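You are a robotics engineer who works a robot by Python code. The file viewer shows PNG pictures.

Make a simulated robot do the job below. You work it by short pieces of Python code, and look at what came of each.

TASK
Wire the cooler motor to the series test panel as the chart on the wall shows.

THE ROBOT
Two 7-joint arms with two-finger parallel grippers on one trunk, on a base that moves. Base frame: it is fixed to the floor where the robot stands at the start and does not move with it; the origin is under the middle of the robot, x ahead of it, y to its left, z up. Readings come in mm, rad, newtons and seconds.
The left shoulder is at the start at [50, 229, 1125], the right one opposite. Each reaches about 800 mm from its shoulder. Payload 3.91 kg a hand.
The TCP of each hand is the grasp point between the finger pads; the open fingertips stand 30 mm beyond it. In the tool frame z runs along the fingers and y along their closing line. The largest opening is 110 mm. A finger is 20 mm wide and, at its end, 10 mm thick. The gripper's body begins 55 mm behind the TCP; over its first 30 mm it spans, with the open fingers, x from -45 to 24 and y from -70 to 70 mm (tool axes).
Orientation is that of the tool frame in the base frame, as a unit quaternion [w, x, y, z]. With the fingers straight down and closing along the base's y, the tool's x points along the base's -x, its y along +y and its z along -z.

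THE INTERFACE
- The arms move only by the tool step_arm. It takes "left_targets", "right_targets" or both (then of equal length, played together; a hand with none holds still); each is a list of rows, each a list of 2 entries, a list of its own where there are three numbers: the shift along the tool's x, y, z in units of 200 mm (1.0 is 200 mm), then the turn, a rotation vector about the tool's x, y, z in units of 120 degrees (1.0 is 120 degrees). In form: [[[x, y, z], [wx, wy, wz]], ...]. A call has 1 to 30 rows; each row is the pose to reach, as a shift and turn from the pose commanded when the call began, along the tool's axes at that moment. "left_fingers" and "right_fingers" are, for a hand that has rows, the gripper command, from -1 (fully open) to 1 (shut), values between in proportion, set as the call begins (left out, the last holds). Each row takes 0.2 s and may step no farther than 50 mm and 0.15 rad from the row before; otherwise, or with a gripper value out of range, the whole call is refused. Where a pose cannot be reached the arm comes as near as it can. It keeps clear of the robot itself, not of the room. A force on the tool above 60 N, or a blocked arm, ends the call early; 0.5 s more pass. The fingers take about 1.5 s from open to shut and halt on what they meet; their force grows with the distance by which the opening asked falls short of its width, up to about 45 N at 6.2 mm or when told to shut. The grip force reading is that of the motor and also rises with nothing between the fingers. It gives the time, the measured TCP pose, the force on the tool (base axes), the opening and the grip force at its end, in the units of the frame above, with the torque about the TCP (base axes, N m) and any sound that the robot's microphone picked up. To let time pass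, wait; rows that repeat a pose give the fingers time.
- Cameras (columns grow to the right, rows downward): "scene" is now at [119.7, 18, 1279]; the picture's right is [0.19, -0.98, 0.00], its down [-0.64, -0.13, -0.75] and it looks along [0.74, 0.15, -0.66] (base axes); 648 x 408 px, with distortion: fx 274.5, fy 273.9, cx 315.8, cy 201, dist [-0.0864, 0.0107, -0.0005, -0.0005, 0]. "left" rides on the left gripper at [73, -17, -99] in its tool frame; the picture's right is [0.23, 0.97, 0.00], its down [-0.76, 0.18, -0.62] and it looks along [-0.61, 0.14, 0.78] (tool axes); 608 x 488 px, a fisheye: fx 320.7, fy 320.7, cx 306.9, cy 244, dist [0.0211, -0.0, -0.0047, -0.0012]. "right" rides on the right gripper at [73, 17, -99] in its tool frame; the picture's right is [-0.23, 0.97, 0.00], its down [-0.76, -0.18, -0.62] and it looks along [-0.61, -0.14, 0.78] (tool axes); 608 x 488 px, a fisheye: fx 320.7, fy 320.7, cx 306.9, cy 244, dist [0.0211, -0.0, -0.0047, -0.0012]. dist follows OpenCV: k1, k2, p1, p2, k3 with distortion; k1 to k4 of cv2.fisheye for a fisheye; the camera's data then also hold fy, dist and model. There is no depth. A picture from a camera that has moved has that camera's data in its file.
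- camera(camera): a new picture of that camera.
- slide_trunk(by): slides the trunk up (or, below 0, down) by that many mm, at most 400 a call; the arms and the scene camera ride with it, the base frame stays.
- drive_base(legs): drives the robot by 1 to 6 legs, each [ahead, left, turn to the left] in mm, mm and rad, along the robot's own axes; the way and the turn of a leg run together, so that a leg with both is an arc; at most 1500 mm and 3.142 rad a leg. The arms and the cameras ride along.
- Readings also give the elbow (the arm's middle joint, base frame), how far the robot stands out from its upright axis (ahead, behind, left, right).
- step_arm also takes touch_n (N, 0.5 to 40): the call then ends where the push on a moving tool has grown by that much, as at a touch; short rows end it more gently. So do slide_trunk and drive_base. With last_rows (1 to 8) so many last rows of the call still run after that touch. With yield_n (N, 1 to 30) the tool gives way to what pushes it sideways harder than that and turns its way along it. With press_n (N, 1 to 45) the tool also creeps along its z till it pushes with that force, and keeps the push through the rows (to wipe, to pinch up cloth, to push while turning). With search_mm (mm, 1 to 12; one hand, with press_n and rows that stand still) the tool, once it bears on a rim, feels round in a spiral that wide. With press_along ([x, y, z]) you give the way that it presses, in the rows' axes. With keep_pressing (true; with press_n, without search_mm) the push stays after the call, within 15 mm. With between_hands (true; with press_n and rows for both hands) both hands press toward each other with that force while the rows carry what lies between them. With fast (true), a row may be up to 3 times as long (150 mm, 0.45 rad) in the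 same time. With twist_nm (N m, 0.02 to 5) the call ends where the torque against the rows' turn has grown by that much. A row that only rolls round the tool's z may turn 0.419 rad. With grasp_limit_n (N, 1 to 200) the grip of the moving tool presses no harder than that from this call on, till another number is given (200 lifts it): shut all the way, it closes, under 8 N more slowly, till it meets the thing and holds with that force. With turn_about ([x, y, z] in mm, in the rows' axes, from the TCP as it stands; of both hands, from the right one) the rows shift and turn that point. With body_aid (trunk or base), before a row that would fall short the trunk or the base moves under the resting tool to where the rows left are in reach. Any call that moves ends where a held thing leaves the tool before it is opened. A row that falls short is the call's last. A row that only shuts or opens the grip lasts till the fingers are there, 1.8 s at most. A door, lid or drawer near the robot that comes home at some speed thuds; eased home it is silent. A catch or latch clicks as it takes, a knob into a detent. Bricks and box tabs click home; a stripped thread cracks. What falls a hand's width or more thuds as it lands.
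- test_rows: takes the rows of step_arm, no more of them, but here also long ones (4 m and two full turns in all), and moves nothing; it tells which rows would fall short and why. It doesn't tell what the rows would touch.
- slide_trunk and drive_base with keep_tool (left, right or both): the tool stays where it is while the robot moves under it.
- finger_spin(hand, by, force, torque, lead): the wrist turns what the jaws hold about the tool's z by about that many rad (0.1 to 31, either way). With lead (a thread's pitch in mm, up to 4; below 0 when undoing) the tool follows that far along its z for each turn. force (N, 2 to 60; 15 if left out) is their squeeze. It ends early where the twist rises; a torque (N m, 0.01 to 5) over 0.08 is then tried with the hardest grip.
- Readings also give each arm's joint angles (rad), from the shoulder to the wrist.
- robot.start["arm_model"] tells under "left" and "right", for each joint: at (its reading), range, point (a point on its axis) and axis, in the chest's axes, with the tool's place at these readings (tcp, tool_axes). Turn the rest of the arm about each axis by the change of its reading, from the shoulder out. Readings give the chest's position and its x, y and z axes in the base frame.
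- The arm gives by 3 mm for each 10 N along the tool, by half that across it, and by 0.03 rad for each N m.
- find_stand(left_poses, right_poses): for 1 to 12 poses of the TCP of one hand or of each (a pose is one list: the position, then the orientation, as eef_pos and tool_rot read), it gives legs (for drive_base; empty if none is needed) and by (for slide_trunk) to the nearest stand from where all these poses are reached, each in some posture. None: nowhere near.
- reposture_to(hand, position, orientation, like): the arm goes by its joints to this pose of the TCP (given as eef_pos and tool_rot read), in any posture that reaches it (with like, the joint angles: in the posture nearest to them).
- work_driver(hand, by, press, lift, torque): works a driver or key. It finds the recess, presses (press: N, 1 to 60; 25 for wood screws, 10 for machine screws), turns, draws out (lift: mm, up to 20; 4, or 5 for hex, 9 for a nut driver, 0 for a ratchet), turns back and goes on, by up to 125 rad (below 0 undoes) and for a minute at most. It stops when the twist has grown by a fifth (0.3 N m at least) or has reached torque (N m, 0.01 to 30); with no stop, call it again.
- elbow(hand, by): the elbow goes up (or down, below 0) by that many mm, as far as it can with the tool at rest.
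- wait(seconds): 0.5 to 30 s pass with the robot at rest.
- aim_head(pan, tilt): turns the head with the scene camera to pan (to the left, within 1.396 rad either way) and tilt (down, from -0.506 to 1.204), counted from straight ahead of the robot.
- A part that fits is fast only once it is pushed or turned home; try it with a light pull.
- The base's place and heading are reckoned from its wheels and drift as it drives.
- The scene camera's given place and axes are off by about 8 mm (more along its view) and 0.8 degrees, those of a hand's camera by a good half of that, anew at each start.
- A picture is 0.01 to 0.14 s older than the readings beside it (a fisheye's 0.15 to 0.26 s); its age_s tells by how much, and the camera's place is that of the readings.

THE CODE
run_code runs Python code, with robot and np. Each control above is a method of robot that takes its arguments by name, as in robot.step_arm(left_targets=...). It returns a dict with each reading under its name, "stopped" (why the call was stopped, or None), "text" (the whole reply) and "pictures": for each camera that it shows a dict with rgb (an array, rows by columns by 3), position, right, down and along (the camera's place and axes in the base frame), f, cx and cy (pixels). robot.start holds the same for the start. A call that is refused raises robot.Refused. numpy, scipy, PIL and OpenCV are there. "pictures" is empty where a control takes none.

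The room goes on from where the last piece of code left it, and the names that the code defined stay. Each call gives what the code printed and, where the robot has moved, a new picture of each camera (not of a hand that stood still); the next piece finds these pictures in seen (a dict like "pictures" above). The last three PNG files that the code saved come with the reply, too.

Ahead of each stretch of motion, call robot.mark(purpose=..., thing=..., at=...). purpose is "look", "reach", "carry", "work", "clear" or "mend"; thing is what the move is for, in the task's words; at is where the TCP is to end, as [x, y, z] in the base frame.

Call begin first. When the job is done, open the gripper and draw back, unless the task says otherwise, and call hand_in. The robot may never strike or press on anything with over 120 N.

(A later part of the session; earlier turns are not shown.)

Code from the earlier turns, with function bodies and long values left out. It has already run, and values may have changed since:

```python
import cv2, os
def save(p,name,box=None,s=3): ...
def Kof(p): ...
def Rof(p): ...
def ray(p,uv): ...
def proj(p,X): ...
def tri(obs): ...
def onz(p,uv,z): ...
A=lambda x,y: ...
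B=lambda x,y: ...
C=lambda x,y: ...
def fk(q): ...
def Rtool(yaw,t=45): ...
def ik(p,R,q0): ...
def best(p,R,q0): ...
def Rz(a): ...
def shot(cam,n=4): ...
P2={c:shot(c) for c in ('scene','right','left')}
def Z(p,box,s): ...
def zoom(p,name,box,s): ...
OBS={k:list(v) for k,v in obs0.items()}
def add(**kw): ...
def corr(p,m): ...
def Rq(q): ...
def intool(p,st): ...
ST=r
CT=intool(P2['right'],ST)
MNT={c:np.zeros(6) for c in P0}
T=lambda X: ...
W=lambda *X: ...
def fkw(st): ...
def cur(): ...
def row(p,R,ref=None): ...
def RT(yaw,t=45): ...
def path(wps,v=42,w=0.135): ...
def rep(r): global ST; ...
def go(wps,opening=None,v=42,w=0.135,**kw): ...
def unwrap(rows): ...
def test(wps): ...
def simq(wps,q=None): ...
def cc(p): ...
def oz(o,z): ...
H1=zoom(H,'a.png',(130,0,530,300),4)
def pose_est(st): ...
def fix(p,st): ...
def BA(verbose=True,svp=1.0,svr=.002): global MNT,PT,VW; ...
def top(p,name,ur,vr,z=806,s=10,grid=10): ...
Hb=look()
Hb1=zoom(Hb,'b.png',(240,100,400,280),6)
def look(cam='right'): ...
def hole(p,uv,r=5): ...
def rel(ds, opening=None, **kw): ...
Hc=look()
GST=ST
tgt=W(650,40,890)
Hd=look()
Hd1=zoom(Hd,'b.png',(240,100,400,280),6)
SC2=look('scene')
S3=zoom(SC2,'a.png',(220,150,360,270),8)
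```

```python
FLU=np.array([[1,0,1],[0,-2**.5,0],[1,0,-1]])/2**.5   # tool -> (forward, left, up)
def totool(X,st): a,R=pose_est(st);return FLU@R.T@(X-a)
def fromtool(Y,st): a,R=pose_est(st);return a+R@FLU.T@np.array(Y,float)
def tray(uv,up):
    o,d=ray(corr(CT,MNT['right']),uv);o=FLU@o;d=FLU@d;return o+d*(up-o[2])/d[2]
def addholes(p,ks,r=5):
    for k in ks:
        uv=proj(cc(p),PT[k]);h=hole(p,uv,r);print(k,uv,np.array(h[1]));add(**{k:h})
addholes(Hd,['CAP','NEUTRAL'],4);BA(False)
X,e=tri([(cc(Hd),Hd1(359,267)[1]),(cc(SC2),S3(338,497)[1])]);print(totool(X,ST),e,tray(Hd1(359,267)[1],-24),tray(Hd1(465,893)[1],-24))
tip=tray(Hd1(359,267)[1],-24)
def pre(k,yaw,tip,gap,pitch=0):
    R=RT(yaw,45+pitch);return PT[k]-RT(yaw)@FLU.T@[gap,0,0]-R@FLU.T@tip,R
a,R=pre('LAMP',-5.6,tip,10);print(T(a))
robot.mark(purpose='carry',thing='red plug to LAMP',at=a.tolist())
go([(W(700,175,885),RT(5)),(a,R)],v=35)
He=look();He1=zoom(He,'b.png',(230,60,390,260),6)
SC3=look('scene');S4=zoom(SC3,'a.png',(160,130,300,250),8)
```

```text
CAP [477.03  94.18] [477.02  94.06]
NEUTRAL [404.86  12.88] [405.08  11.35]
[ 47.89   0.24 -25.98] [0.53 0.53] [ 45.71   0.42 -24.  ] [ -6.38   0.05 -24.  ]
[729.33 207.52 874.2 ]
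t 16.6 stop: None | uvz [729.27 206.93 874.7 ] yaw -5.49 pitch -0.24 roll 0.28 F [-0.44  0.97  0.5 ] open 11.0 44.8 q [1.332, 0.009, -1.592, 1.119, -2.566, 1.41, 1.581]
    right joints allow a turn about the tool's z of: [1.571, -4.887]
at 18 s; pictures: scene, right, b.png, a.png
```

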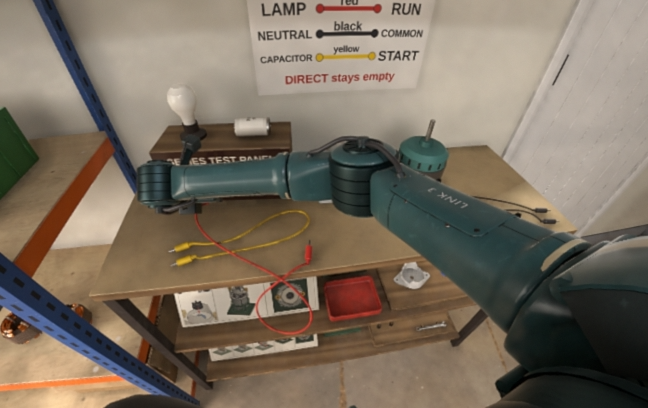

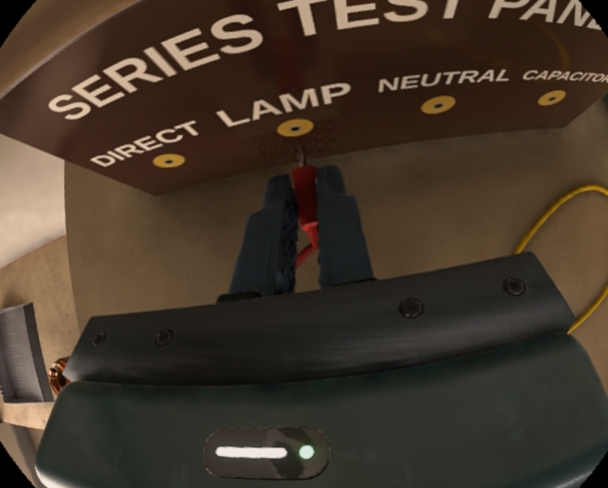

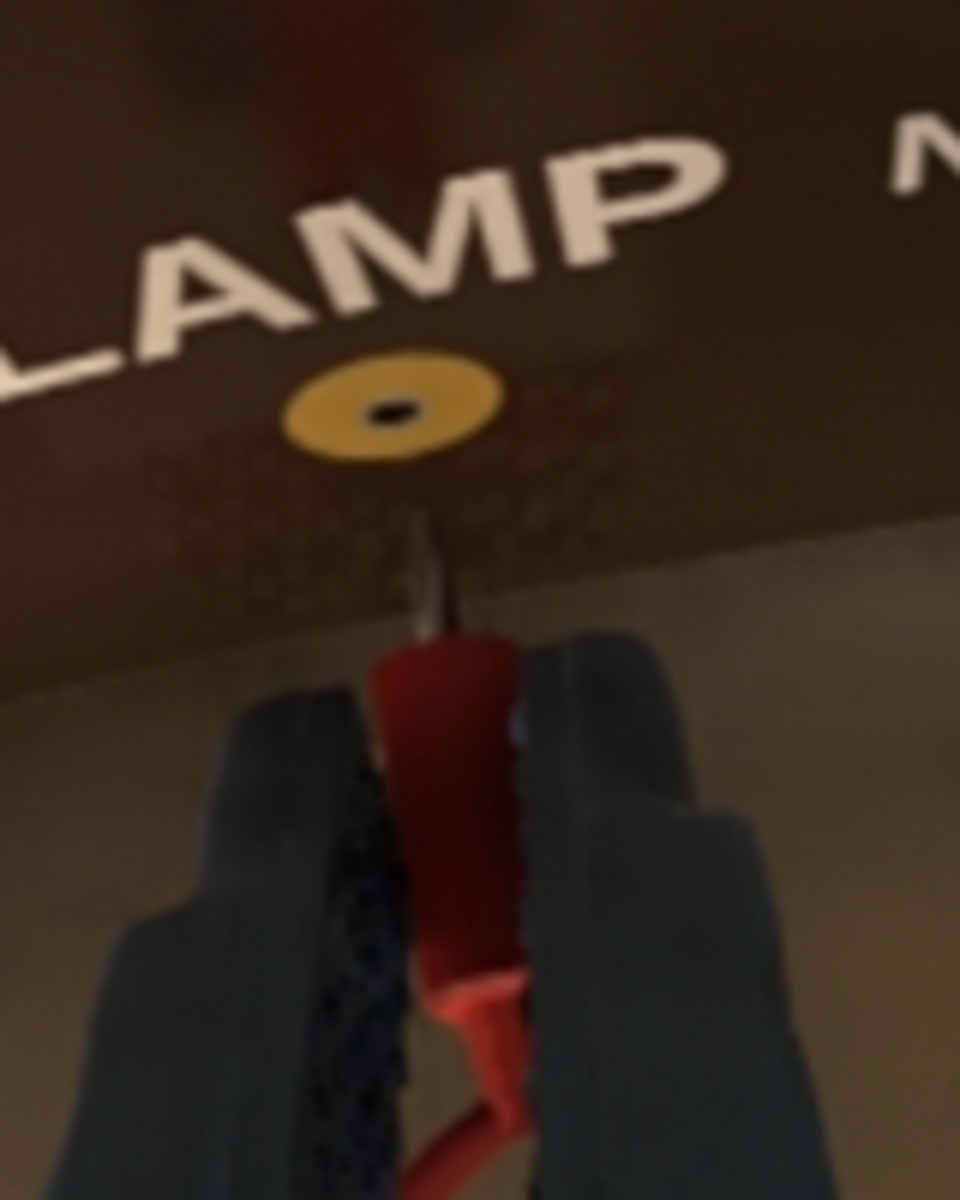

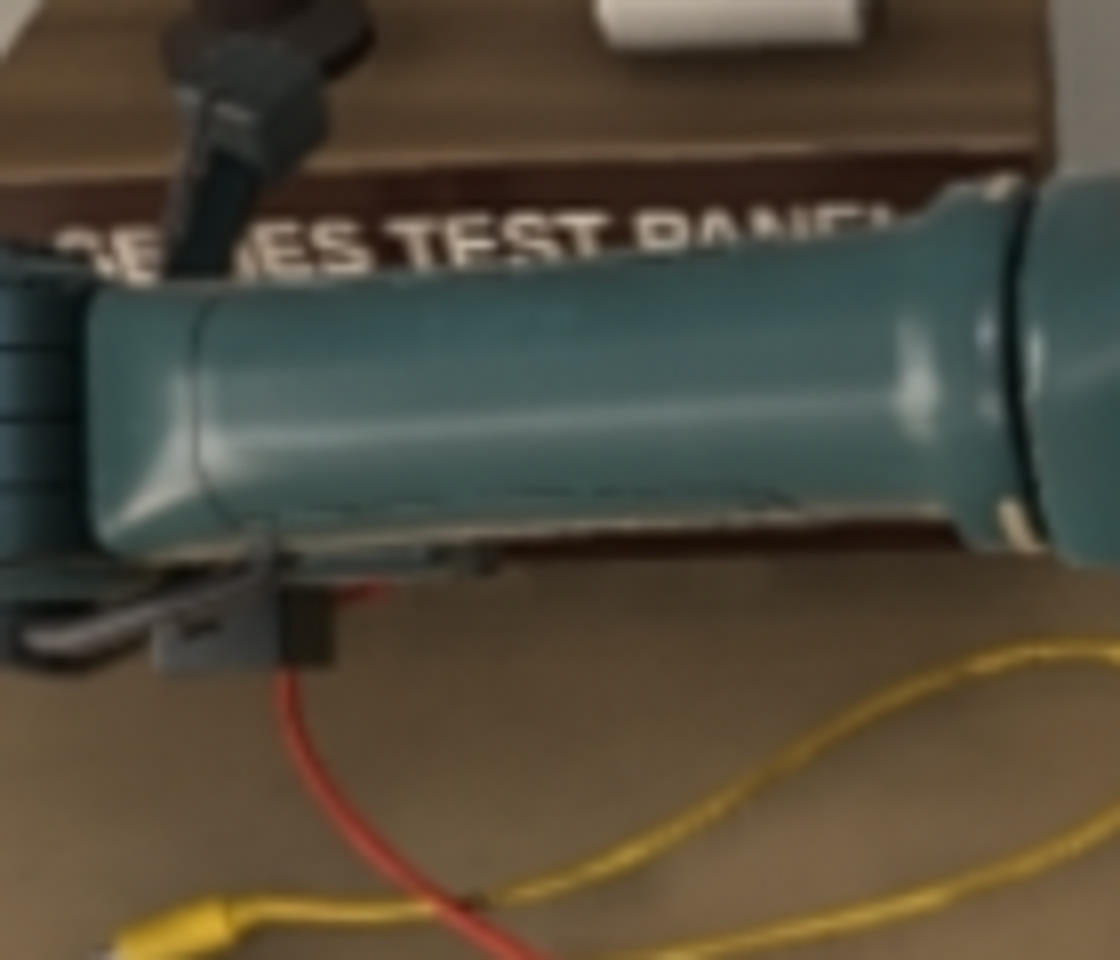

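```python
addholes(He,['DIRECT','LAMP','NEUTRAL','CAP'],6);BA()
print('socket in tool',totool(PT['LAMP'],ST))
def cv(p): return corr(p,MNT[p['cam']]+VW[id(p)])
def intoolv(X,p):
    q=cv(p);c=corr(CT,MNT['right']);return FLU@(c['position']+Rof(c)@Rof(q).T@(X-q['position']))
print('by view',intoolv(PT['LAMP'],He),intoolv(PT['DIRECT'],He),intoolv(PT['CAP'],He),'tip',tray(Hd1(359,267)[1],-24.3))
print('plug at grasp',intoolv(PT['r_far'],Hb),T(pose_est(Hb['st'])[0]),T(pose_est(GST)[0]))
SC4=look('scene');zoom(SC4,'a.png',(230,220,350,340),6);print(np.abs(SC4['rgb'][230:340,240:330].astype(int)-SC3['rgb'][230:340,240:330]).max())
LC=look('left');L1=zoom(LC,'b.png',(0,100,280,310),4)
```

```text
DIRECT [169.2  160.62] [168.69 161.6 ]
LAMP [296.11 127.67] [294.94 128.49]
NEUTRAL [439.17 104.81] [438.06 105.37]
CAP [552.62  98.25] [553.92 103.85]
chi2 155.77205344748862 191
[[ 8.96 -2.38 14.41 -0.08  0.02 -0.38]
 [-1.75  1.51 11.19 -0.19  0.17  0.01]
 [ 0.52  3.86  1.26  0.17 -0.02 -0.59]] [-0.56  2.56 -0.13] [-0.07 -0.06  0.25]
scene True [-0.27  0.12 -0.07] [-0.02 -0.08 -0.06]
left True [ 0.13  0.06 -0.13] [-0.01 -0.03  0.02]
scene None [ 0.16 -0.12  0.17] [0.01 0.02 0.04]
right None [ 0.64  0.5  -0.57] [-0.08 -0.05  0.08]
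left None [-0.32  0.11  0.58] [-0.02  0.05 -0.02]
right None [ 0.1  -0.72 -0.14] [-0.    0.09 -0.28]
right True [-0.44  0.33  0.22] [ 0.05 -0.03  0.05]
right None [-0.89  0.08 -0.1 ] [ 0.09 -0.    0.05]
right None [-0.14  0.17  0.54] [ 0.01 -0.02  0.05]
right None [-0.18  0.08  0.4 ] [-0.03 -0.03 -0.  ]
DIRECT [791.53 275.32 850.39]
LAMP [785.13 202.96 850.36]
NEUTRAL [778.07 129.33 850.26]
CAP [769.3   56.26 850.58]
START [735.55 -83.53 850.01]
COMMON [ 731.34 -143.08  849.98]
RUN [ 727.27 -202.9   849.93]
y_near [605.61 248.54 807.25]
y_far [641.36 261.42 807.03]
r_near [596.38  13.94 807.42]
r_far [636.75  12.19 806.76]
k_near [ 586.25 -594.26  807.26]
k_far [ 624.87 -601.58  807.22]
tcorner [ 552.23 -652.17  800.51]
panelBR [768.24  13.26 800.92]
panelTR [768.74  13.06 948.09]
boxBL [737.02 -49.16 804.13]
boxBR [ 725.54 -237.27  800.95]
boxTL [740.07 -49.56 893.28]
boxTR [ 726.59 -236.1   893.17]
panelBL [798.41 318.68 800.84]
r_far_tip [637.64  39.4  808.93]
r_far_end [635.68 -11.99 803.82]
socket in tool [ 56.22   1.77 -23.74]
by view [ 54.99   1.45 -24.48] [ 55.22  74.09 -24.02] [  51.65 -146.06  -25.14] tip [ 45.86   0.51 -24.3 ]
plug at grasp [ 17.97  -1.19 -24.99] [635.1   -6.55 831.49] [635.53  -5.98 830.91]
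3
at 18 s; pictures: a.png, b.png
```

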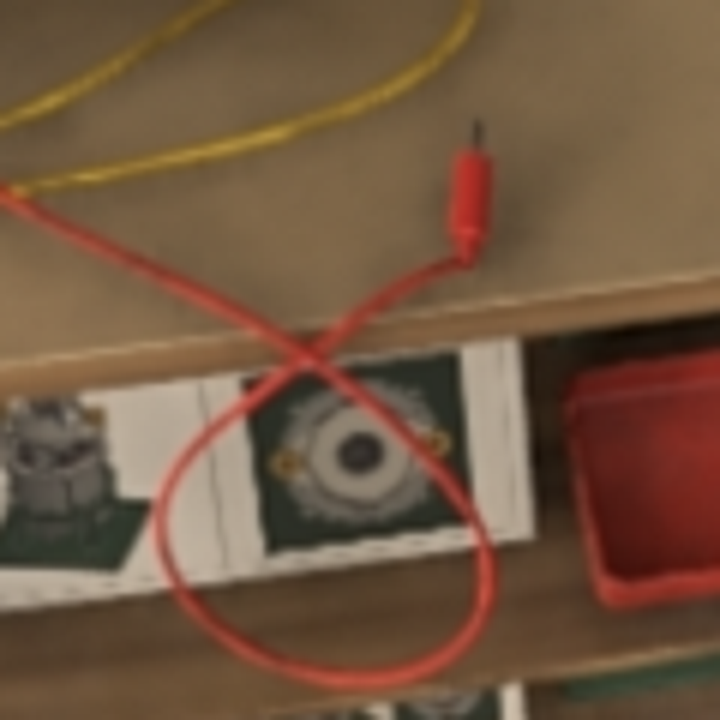

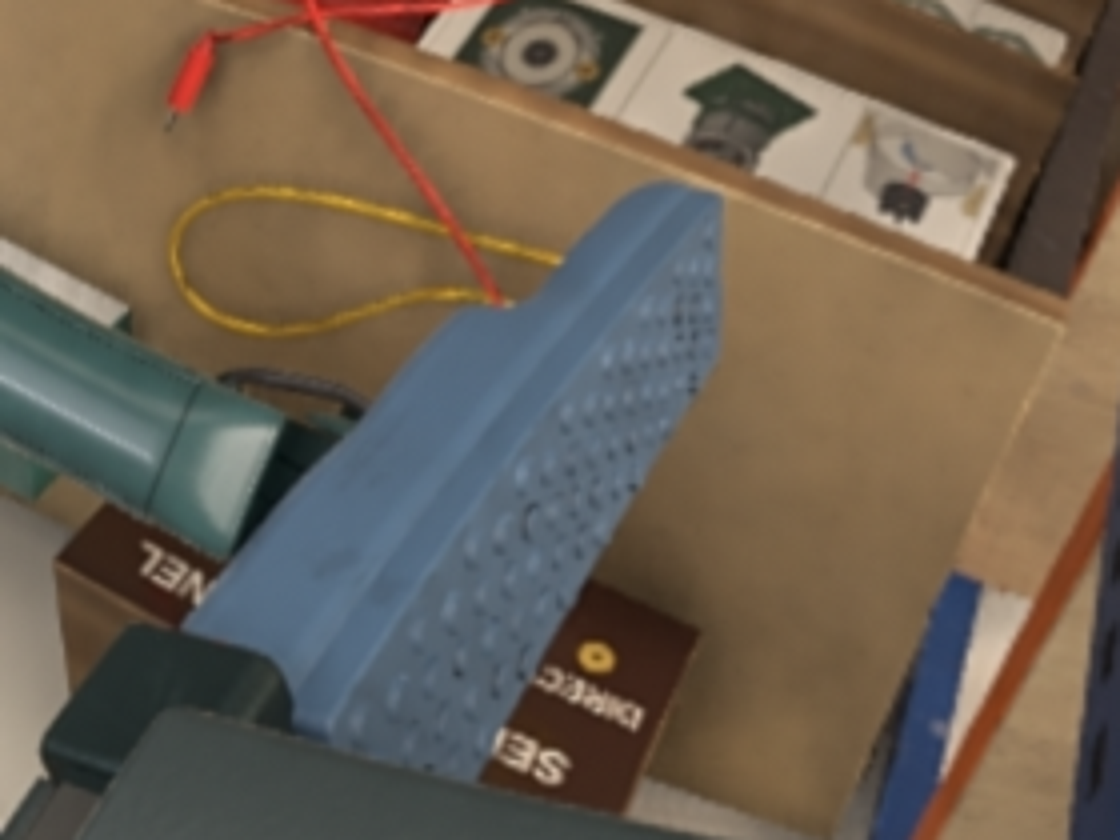

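```python
from scipy import ndimage as ndi
def hole(p,uv,r=26):
    x0,y0=max(0,int(uv[0])-r),max(0,int(uv[1])-r);s=4
    a=cv2.resize(p['rgb'][y0:y0+2*r,x0:x0+2*r],None,fx=s,fy=s,interpolation=cv2.INTER_CUBIC).astype(float)
    ye=(a[...,0]+a[...,1])/2-a[...,2];cx,cy=(uv[0]-x0+.5)*s,(uv[1]-y0+.5)*s
    yy,xx=np.mgrid[:a.shape[0],:a.shape[1]];near=np.hypot(xx-cx,yy-cy)<8*s
    m=ndi.binary_fill_holes(ye>0.7*np.percentile(ye[near],95));lab,n=ndi.label(m)
    m=lab==np.bincount(lab[near&m]).argmax();mi=ndi.binary_erosion(m,iterations=6)
    g=a.sum(2);w=np.clip(0.6*np.median(g[mi])+0.4*g[mi].min()-g,0,None)*mi
    return p,(x0+((w*xx).sum()/w.sum()+.5)/s-.5,y0+((w*yy).sum()/w.sum()+.5)/s-.5)
def addholes(p,ks):
    for k in ks:
        OBS[k]=[o for o in OBS[k] if o[0] is not p]
        uv=proj(cc(p),PT[k]);h=hole(p,uv);print(k,uv,np.array(h[1]));add(**{k:h})
addholes(He,['DIRECT','LAMP','NEUTRAL','CAP']);addholes(Hd,['CAP','NEUTRAL']);BA()
print('by view',intoolv(PT['LAMP'],He),intoolv(PT['DIRECT'],He),intoolv(PT['CAP'],He),'tip',tray(Hd1(359,267)[1],-24.3))
print('plug at grasp',intoolv(PT['r_far'],Hb),T(pose_est(Hb['st'])[0]),T(pose_est(GST)[0]),T(pose_est(ST)[0]))
```

```text
DIRECT [168.86 160.98] [168.66 161.43]
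LAMP [295.18 127.27] [295.   128.48]
NEUTRAL [438.18 104.48] [438.01 105.4 ]
CAP [553.64  99.96] [551.7   98.26]
CAP [476.1   94.91] [477.01  94.05]
NEUTRAL [405.09  11.86] [405.14  11.42]
chi2 107.41839927720822 191
[[ 8.52 -2.22 14.16 -0.06  0.08 -0.4 ]
 [-1.22  1.65 11.52 -0.19  0.12 -0.01]
 [ 0.8   3.6   1.04  0.06 -0.12 -0.52]] [-0.28  2.91 -0.16] [-0.07 -0.06  0.22]
scene True [-0.22  0.09 -0.04] [-0.02 -0.07 -0.04]
left True [ 0.07  0.14 -0.12] [-0.02 -0.04  0.03]
scene None [ 0.15 -0.09  0.14] [0.   0.02 0.02]
right None [ 0.85  0.2  -0.44] [-0.03 -0.02 -0.01]
left None [-0.21  0.04  0.58] [-0.01  0.06 -0.03]
right None [ 0.28 -0.18 -0.11] [ 0.01 -0.    0.03]
right True [-0.42  0.19  0.12] [ 0.07 -0.01  0.01]
right None [-0.6   0.04 -0.33] [ 0.04  0.01 -0.01]
right None [ 0.1  -0.11  0.42] [-0.05  0.01 -0.04]
right None [0.06 0.33 0.22] [-0.   -0.02  0.  ]
DIRECT [791.89 275.5  849.96]
LAMP [784.85 202.8  849.96]
NEUTRAL [777.76 129.03 849.93]
CAP [770.49  56.37 850.03]
START [736.11 -84.02 849.86]
COMMON [ 731.64 -143.42  849.83]
RUN [ 727.62 -203.34  849.79]
y_near [605.77 248.53 806.73]
y_far [641.52 261.42 806.55]
r_near [596.6   13.76 806.98]
r_far [636.98  12.03 806.38]
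k_near [ 586.77 -595.97  806.81]
k_far [ 625.54 -603.37  806.77]
tcorner [ 552.65 -654.08  800.07]
panelBR [768.85  13.01 800.46]
panelTR [769.03  13.02 947.93]
boxBL [737.45 -49.47 803.76]
boxBR [ 725.89 -237.8   800.82]
boxTL [740.52 -49.77 893.01]
boxTR [ 726.82 -236.48  893.2 ]
panelBL [798.83 318.76 800.33]
r_far_tip [637.95  39.01 809.32]
r_far_end [636.03 -12.4  804.9 ]
by view [ 55.23   1.42 -24.78] [ 55.71  74.45 -24.52] [  54.09 -145.72  -25.26] tip [ 45.85   0.44 -24.3 ]
plug at grasp [ 18.05  -1.19 -25.5 ] [635.1   -6.55 831.49] [635.53  -5.98 830.91] [729.1  206.68 874.33]
at 18 s; pictures: none, as the robot has not moved
```

```python
robot.mark(purpose='work',thing='red plug into LAMP',at=fromtool([23,1,0],ST).tolist())
rel([(4,1.0,-0.2),(8,1.0,-0.2)])
Hf=look();Hf1=zoom(Hf,'a.png',(260,100,350,190),10)
AX=[0.7071,0,0.7071]
rel([(0,0,0)]*3,press_n=15,search_mm=3,press_along=AX)
Hg=look();Hg1=zoom(Hg,'b.png',(230,90,390,270),6)
```

```text
t 18.4 stop: None | uvz [737.34 206.35 874.2 ] yaw -5.29 pitch -0.31 roll 0.10 F [ 0.4   0.15 -0.2 ] open 11.0 45.4 q [1.365, -0.003, -1.648, 1.079, -2.513, 1.363, 1.588]
    right joints allow a turn about the tool's z of: [1.571, -4.887]
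t 22.0 stop: stopped in row 3 (right hand): it sank and bears again, or is held from two sides; the commanded pose is now the measured one | uvz [753.42 206.23 876.1 ] yaw -6.39 pitch -3.07 roll 0.47 F [-3.47 -0.63  0.9 ] open 11.0 45.3 q [1.37, -0.035, -1.614, 0.956, -2.454, 1.328, 1.504]
    right joints allow a turn about the tool's z of: [1.571, -4.712]
    the right tool went since the first touch: [12.5, 4.8, 1.8]
    heard: snap
    stopped in row 3 (right hand): it sank and bears again, or is held from two sides; the commanded pose is now the measured one
at 22 s; pictures: scene, right, a.png, b.png
```

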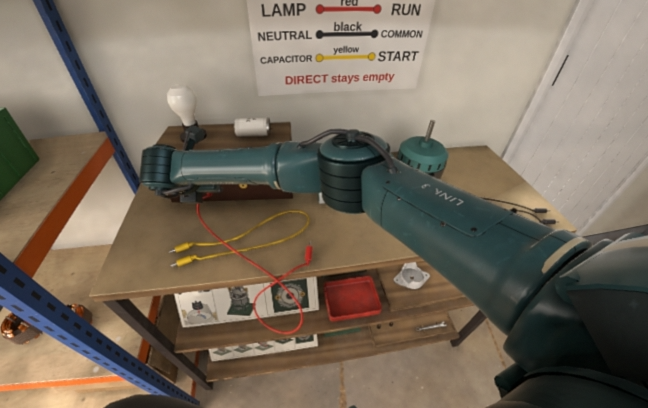

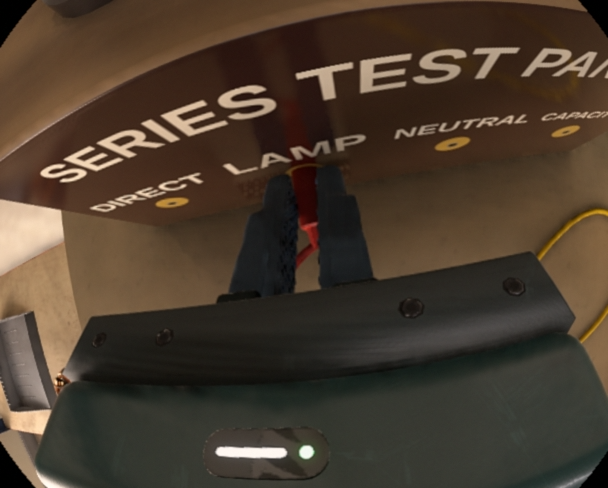

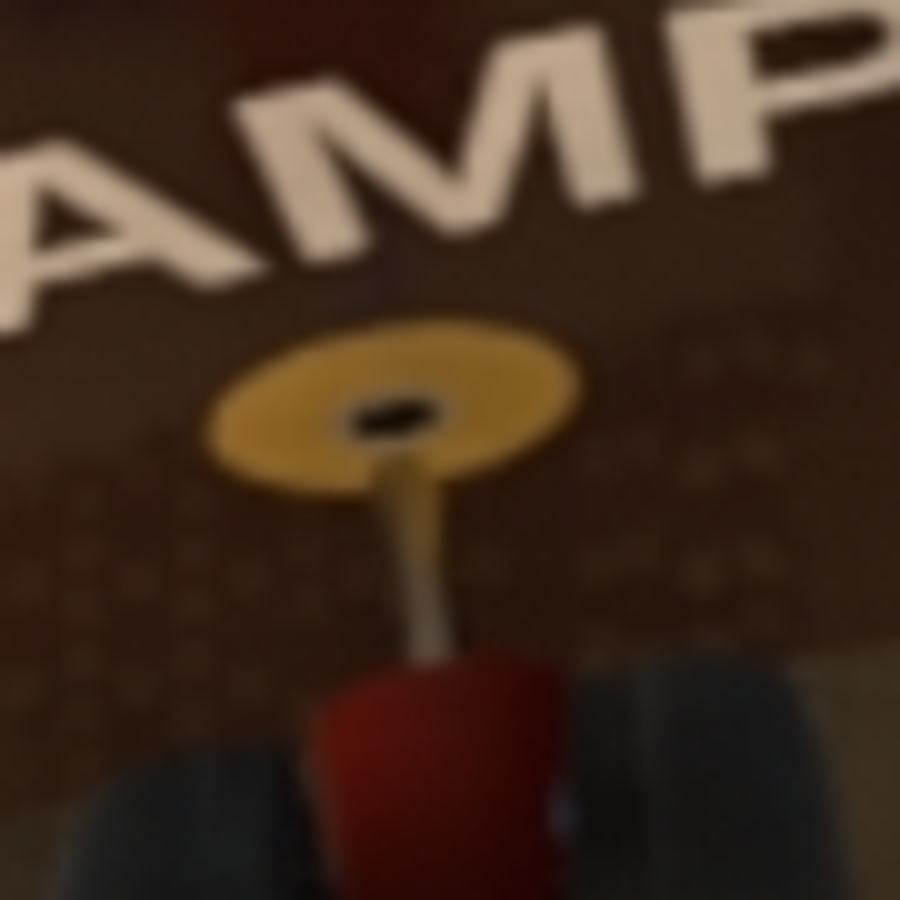

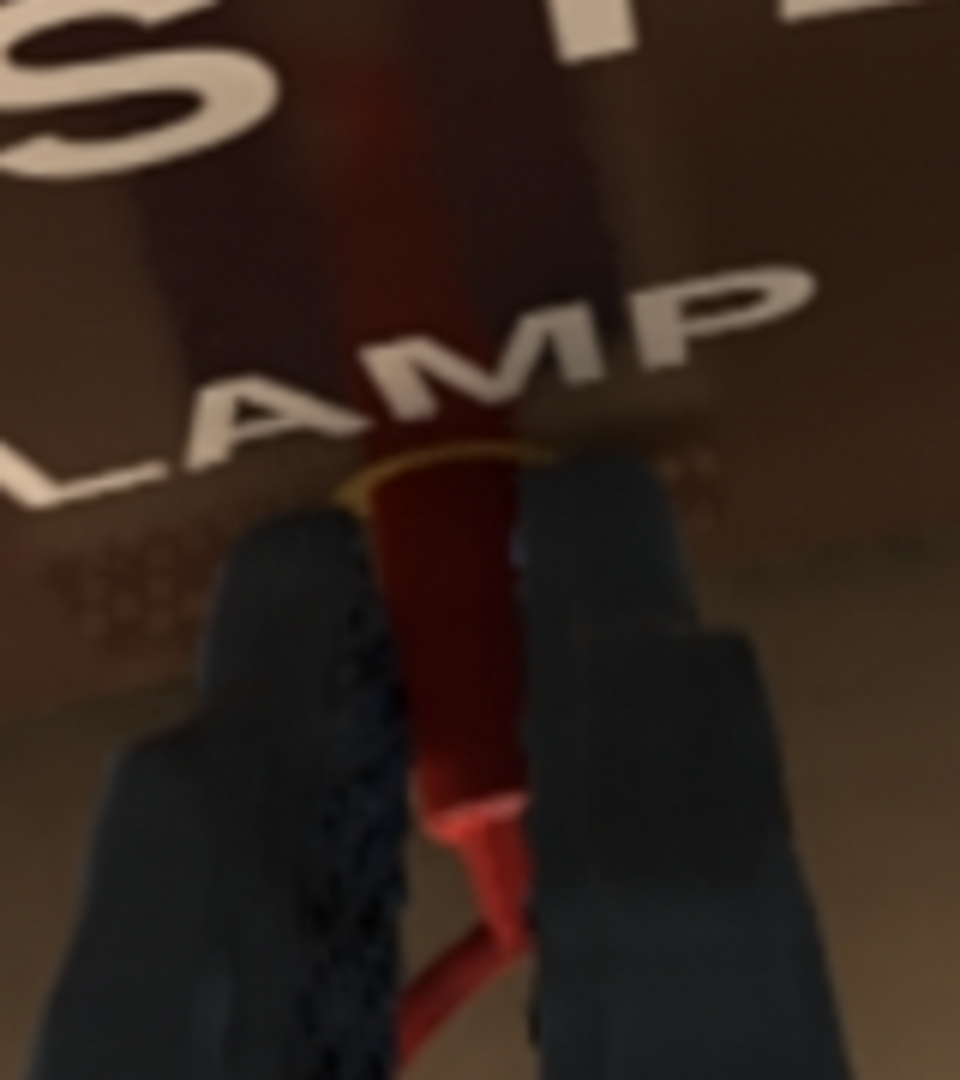

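```python
robot.mark(purpose='work',thing='light pull on the red plug in LAMP',at=fromtool([-1.6,0,0],ST).tolist())
rel([(-1.6,0,0)]*3)
Hh=look();Hh1=zoom(Hh,'b.png',(230,90,390,270),5)
SC4=look('scene');LC=look('left')
top(SC4,'a.png',(520,680),(-80,80),s=6)
```

```text
t 22.6 stop: None | uvz [753.19 206.22 875.8 ] yaw -6.35 pitch -2.69 roll 0.42 F [ 2.8  -0.61  2.7 ] open 11.0 44.8 q [1.37, -0.033, -1.616, 0.962, -2.461, 1.33, 1.513]
    right joints allow a turn about the tool's z of: [1.571, -4.712]
at 23 s; pictures: scene, b.png, a.png
```

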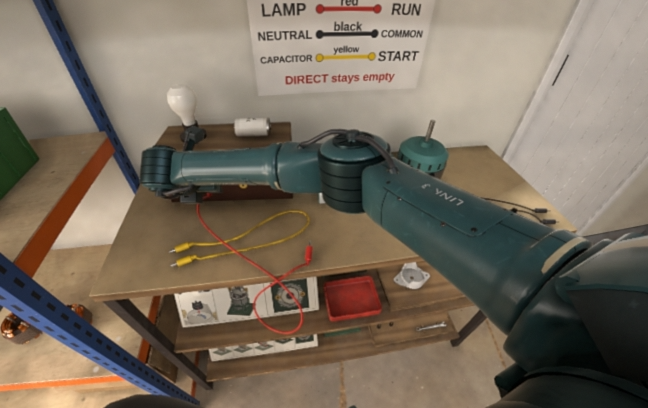

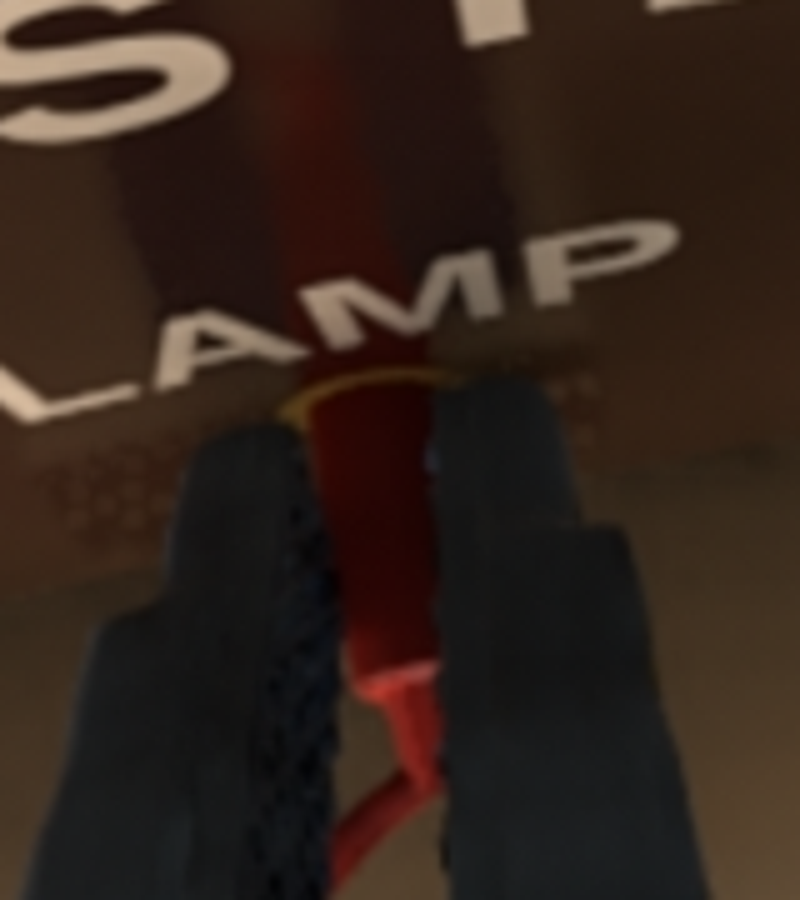

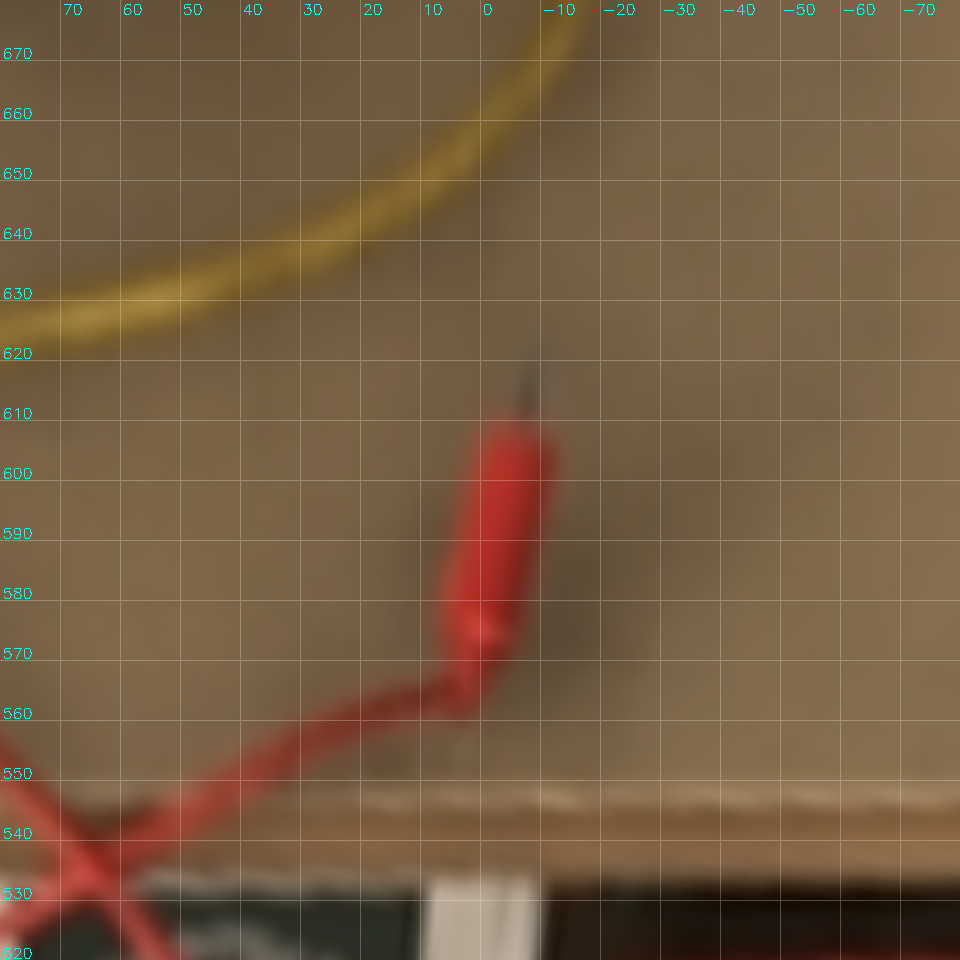

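```python
def grasp(u,v,yaw,z=830,back=19.3):
    return W(u-back*np.cos(np.radians(yaw)),v-back*np.sin(np.radians(yaw)),z),RT(yaw)
g=grasp(590.5,-3,-11,865)
wp=[(W(735,207,908),RT(-6)),(W(650,110,915),RT(-8)),(g[0]+[0,0,18],g[1]),g]
tt=robot.test_rows(right_targets=[row(*x) for x in wp+[grasp(590.5,-3,-11),pre('RUN',-4.1,tip,10),pre('RUN',-4.1,tip,-14)]])['text'];print(tt)
def release_go(wps,opening=26,v=42):
    r=robot.step_arm(right_targets=[[[0,0,0],[0,0,0]]]+path(wps,v),right_fingers=1-2*opening/110);rep(r)
if 'every row' in tt:
    robot.mark(purpose='reach',thing='second plug of the red lead',at=g[0].tolist())
    release_go(wp)
    H=look();top(H,'a.png',(540,640),(-50,50))
```

```text
every row is in reach
t 25.5 stop: None | uvz [571.58   1.3  868.4 ] yaw -10.85 pitch -0.67 roll 0.15 F [-0.48  0.88  0.  ] open 26.5 0.0 q [1.471, 0.599, -1.943, 2.224, -2.553, 1.726, 2.162]
    right joints allow a turn about the tool's z of: [1.222, -5.585]
at 26 s; pictures: scene, right, a.png
```

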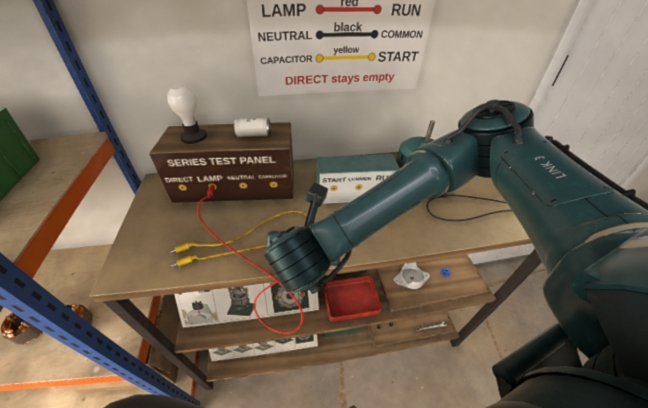

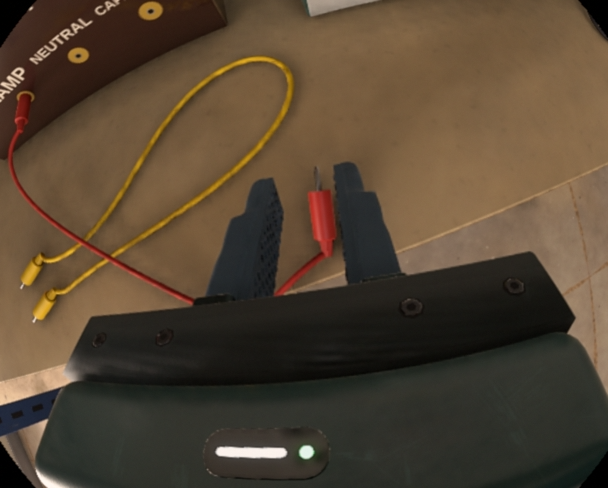

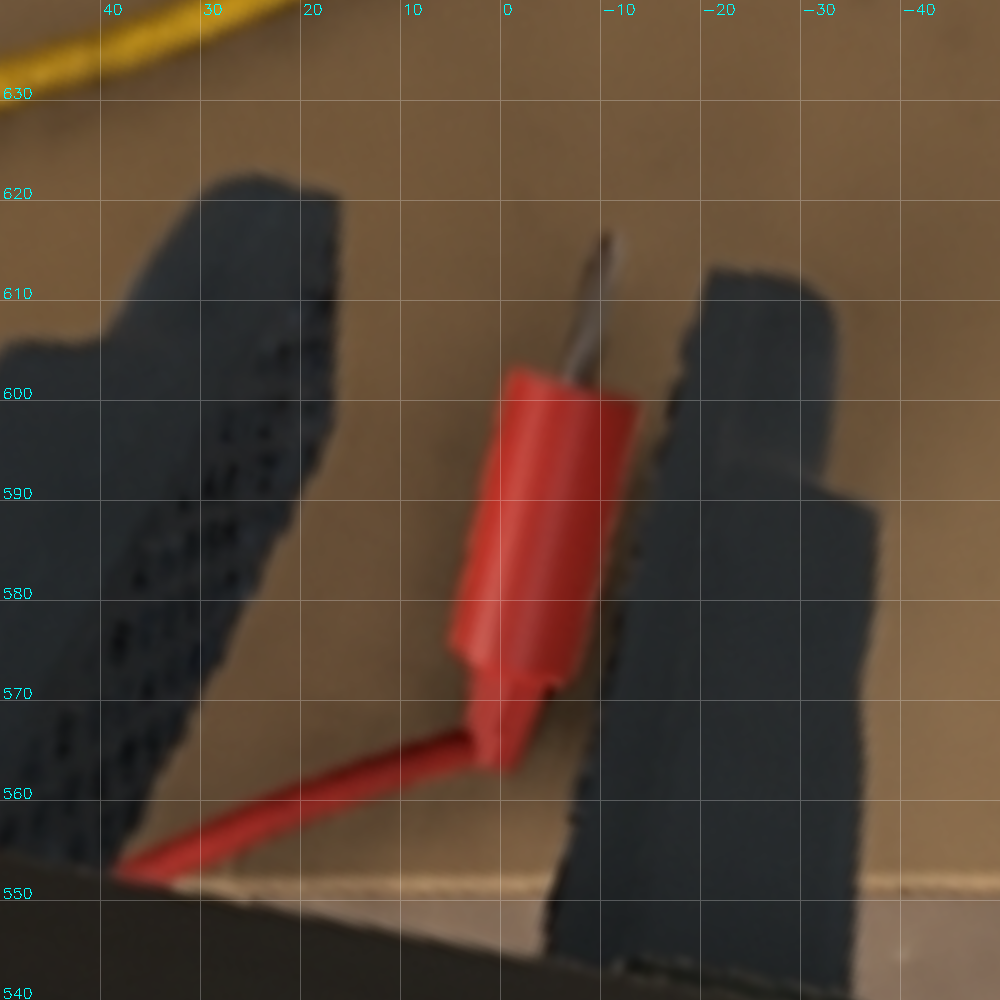

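```python
Ha=zoom(H,'a.png',(280,155,360,270),9);Sa=zoom(SC4,'b.png',(290,230,330,275),20);LC2=look('left');La=zoom(LC,'c.png',(25,98,70,143),20)
```

```text
at 26 s; pictures: a.png, b.png, c.png
```

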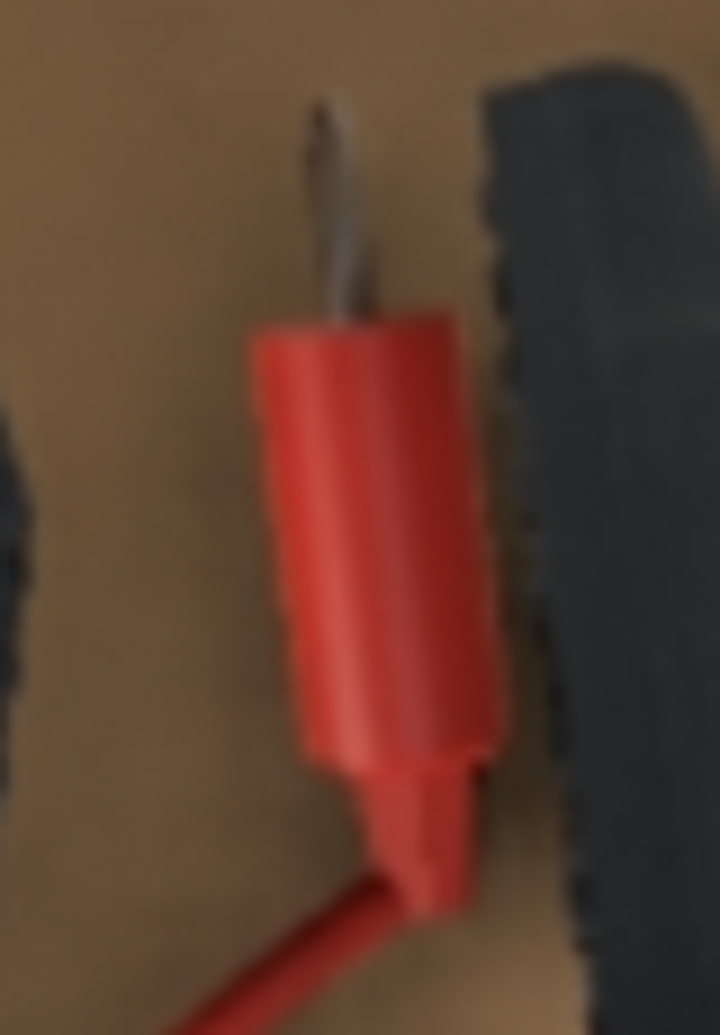

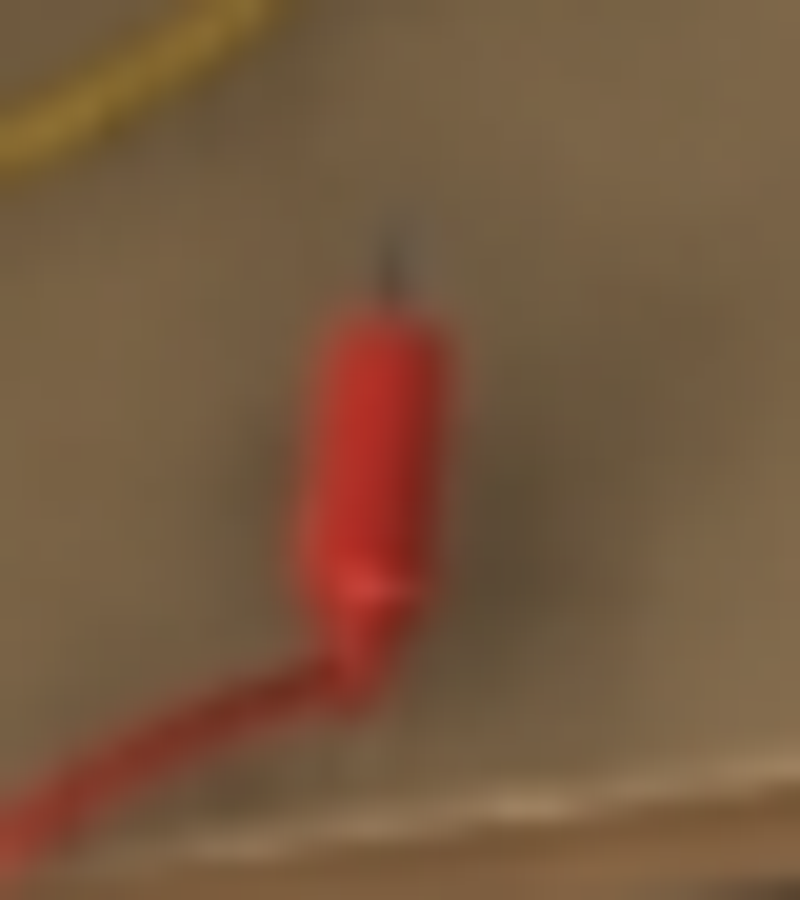

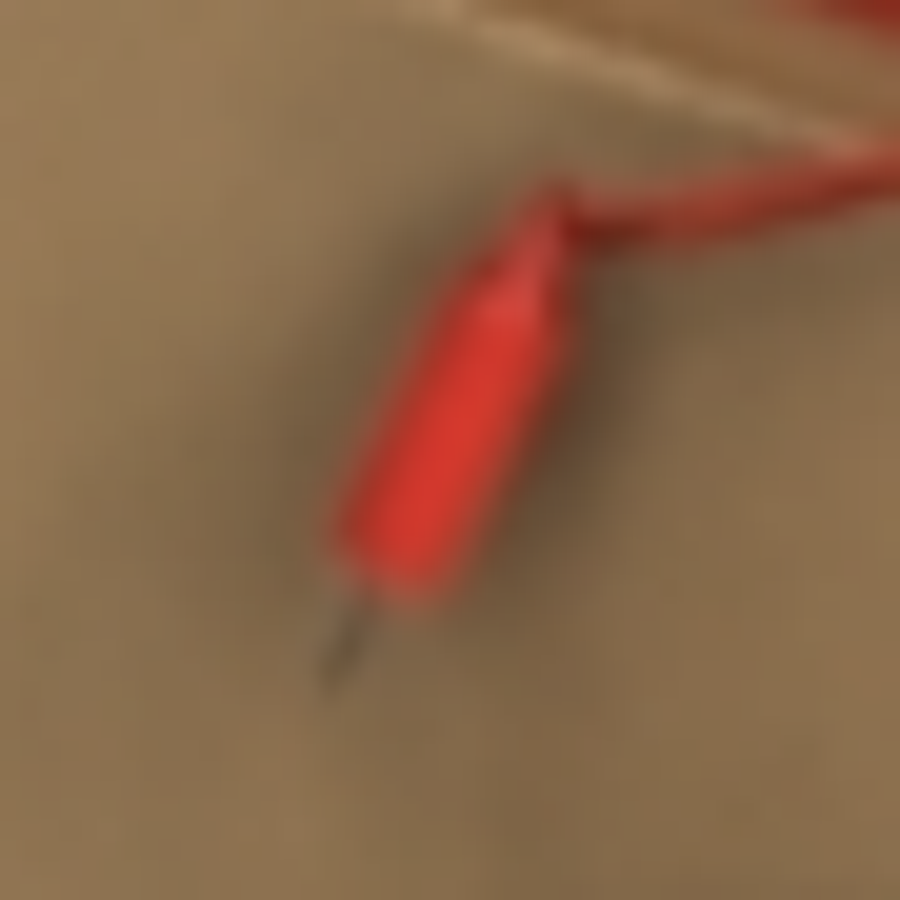

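```python
addholes(H,['CAP','NEUTRAL']);BA(False)
def c2(p):
    if id(p) in VW: return cv(p)
    if p['cam']!='right': return corr(p,MNT[p['cam']]+VW[id(P2[p['cam']])])
    return cc(p)
def tr(*os): X,e=tri([(c2(p),uv) for p,uv in os]);return T(X),e
a=tr(Ha(330,95),Sa(402,205),La(328,700));b=tr(Ha(353,324),Sa(392,332),La(385,568));c=tr(Ha(408,755),Sa(362,585),La(508,310));d=tr(Ha(436,912),Sa(352,690),La(556,200))
for x in (a,b,c,d): print(*x)
def ang(a,d): e=a-d;return np.linalg.norm(e),np.degrees(np.arctan2(e[1],e[0])),np.degrees(np.arcsin(e[2]/np.linalg.norm(e)))
print(ang(a[0],d[0]),ang(b[0],c[0]),ang(b[0],d[0]),T(c2(H)['position']))
```

```text
CAP [148.75  10.89] [150.25  10.93]
NEUTRAL [76.58 55.55] [77.83 55.51]
[612.2  -10.19 820.1 ] [0.83 0.8  0.34]
[598.85  -6.78 816.39] [0.41 0.34 0.35]
[573.62  -0.16 808.34] [0.5  0.27 0.27]
[563.65   1.92 804.77] [0.48 0.58 0.16]
(np.float64(52.33345358720393), np.float64(-14.013520069909838), np.float64(17.037158964145465)) (np.float64(27.301786595623096), np.float64(-14.697884515429497), np.float64(17.148891613719567)) (np.float64(38.072752152065284), np.float64(-13.883694718900907), np.float64(17.777102962749602)) [548.14 -11.13 988.9 ]
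at 26 s; pictures: none, as the robot has not moved
```

```python
g=grasp(598.85,-6.8,-14,829.2,35.3);g=(g[0],RT(-14,53))
tt=robot.test_rows(right_targets=[row(*g)])['text'];print(tt)
print(T(pose_est(ST)[0]),T(g[0]))
def cur(): return pose_est(ST)
if 'every row' in tt:
    robot.mark(purpose='reach',thing='second plug of the red lead',at=g[0].tolist())
    go([g],v=10,touch_n=5)
    Hb=look();Hb1=zoom(Hb,'b.png',(240,100,400,280),6)
    for x in (a,b,c,d): print(proj(cc(Hb),W(x[0])),(proj(cc(Hb),W(x[0]))-[240,100]+.5)*6)
```

```text
every row is in reach
[571.3    0.75 868.33] [564.6    1.74 829.2 ]
t 27.6 stop: None | uvz [563.99   1.79 826.94] yaw -14.13 pitch 8.21 roll -0.34 F [-0.4   1.06  0.2 ] open 26.5 0.1 q [1.461, 0.436, -2.162, 2.145, -2.677, 1.803, 2.421]
    right joints allow a turn about the tool's z of: [0.698, -5.76]
[294.86 132.96] [332.17 200.75]
[299.83 161.76] [361.98 373.55]
[309.79 220.5 ] [421.75 726.02]
[314.99 243.88] [452.92 866.29]
at 28 s; pictures: scene, right, b.png
```

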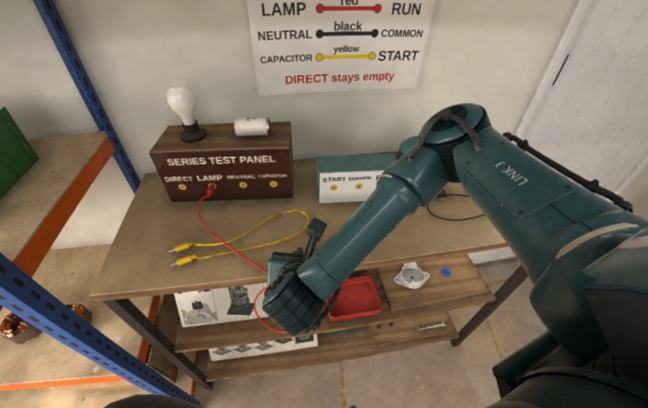

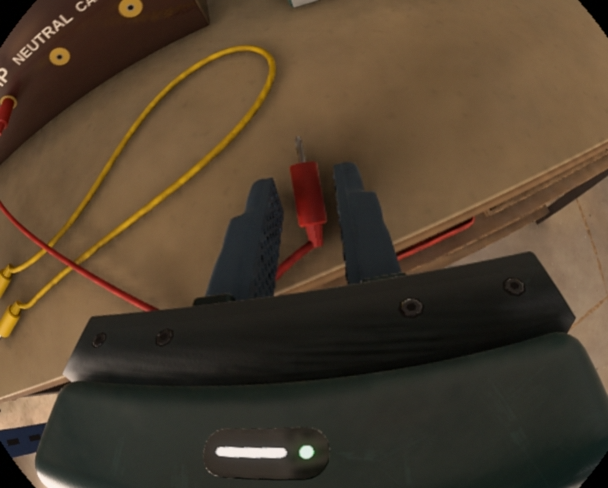

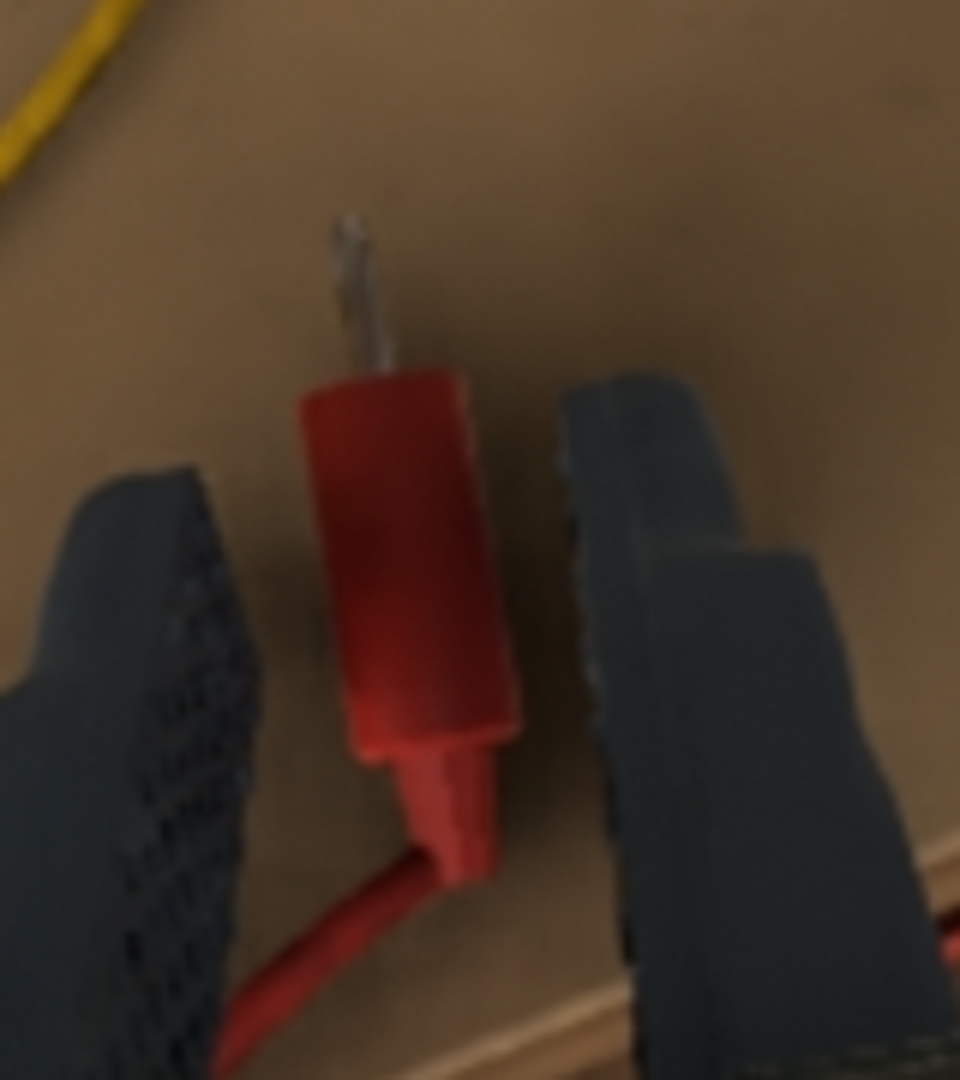

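```python
addholes(Hb,['CAP','NEUTRAL'])
add(r2tip=[Ha(330,95),Hb1(348,214)],r2f=[Ha(353,324),Hb1(383,388)],r2e=[Ha(436,912),Hb1(470,880)])
for k,o in dict(r2tip=(Sa(402,205),La(328,700)),r2f=(Sa(392,332),La(385,568)),r2e=(Sa(352,690),La(556,200))).items(): add(**{k:[(P2['scene'],o[0][1]),(P2['left'],o[1][1])]})
BA(False)
Y=[intoolv(PT[k],Hb) for k in ('r2tip','r2f','r2e')];print(Y,ang(Y[0],Y[2]),[T(PT[k]) for k in ('r2tip','r2f','r2e')])
rel([(0,0,0)],opening=0)
Hc=look();Hc1=zoom(Hc,'b.png',(240,100,400,280),6)
```

```text
CAP [129.41   6.13] [130.15   7.16]
NEUTRAL [58.48 55.51] [59.05 56.56]
[array([ 46.24,  -0.58, -15.14]), array([ 32.06,  -0.51, -17.15]), array([ -5.48,  -0.49, -23.47])] (np.float64(52.39540763768624), np.float64(-0.09892548716301447), np.float64(9.142750650245132)) [array([612.03, -10.56, 819.52]), array([598.71,  -7.15, 815.48]), array([563.58,   1.72, 803.81])]
t 28.4 stop: None | uvz [564.02   2.03 827.37] yaw -14.12 pitch 8.21 roll -0.42 F [ 0.02  0.54 -0.5 ] open 11.2 44.9 q [1.461, 0.436, -2.161, 2.145, -2.677, 1.803, 2.421]
    right joints allow a turn about the tool's z of: [0.698, -5.76]
at 29 s; pictures: scene, right, b.png
```

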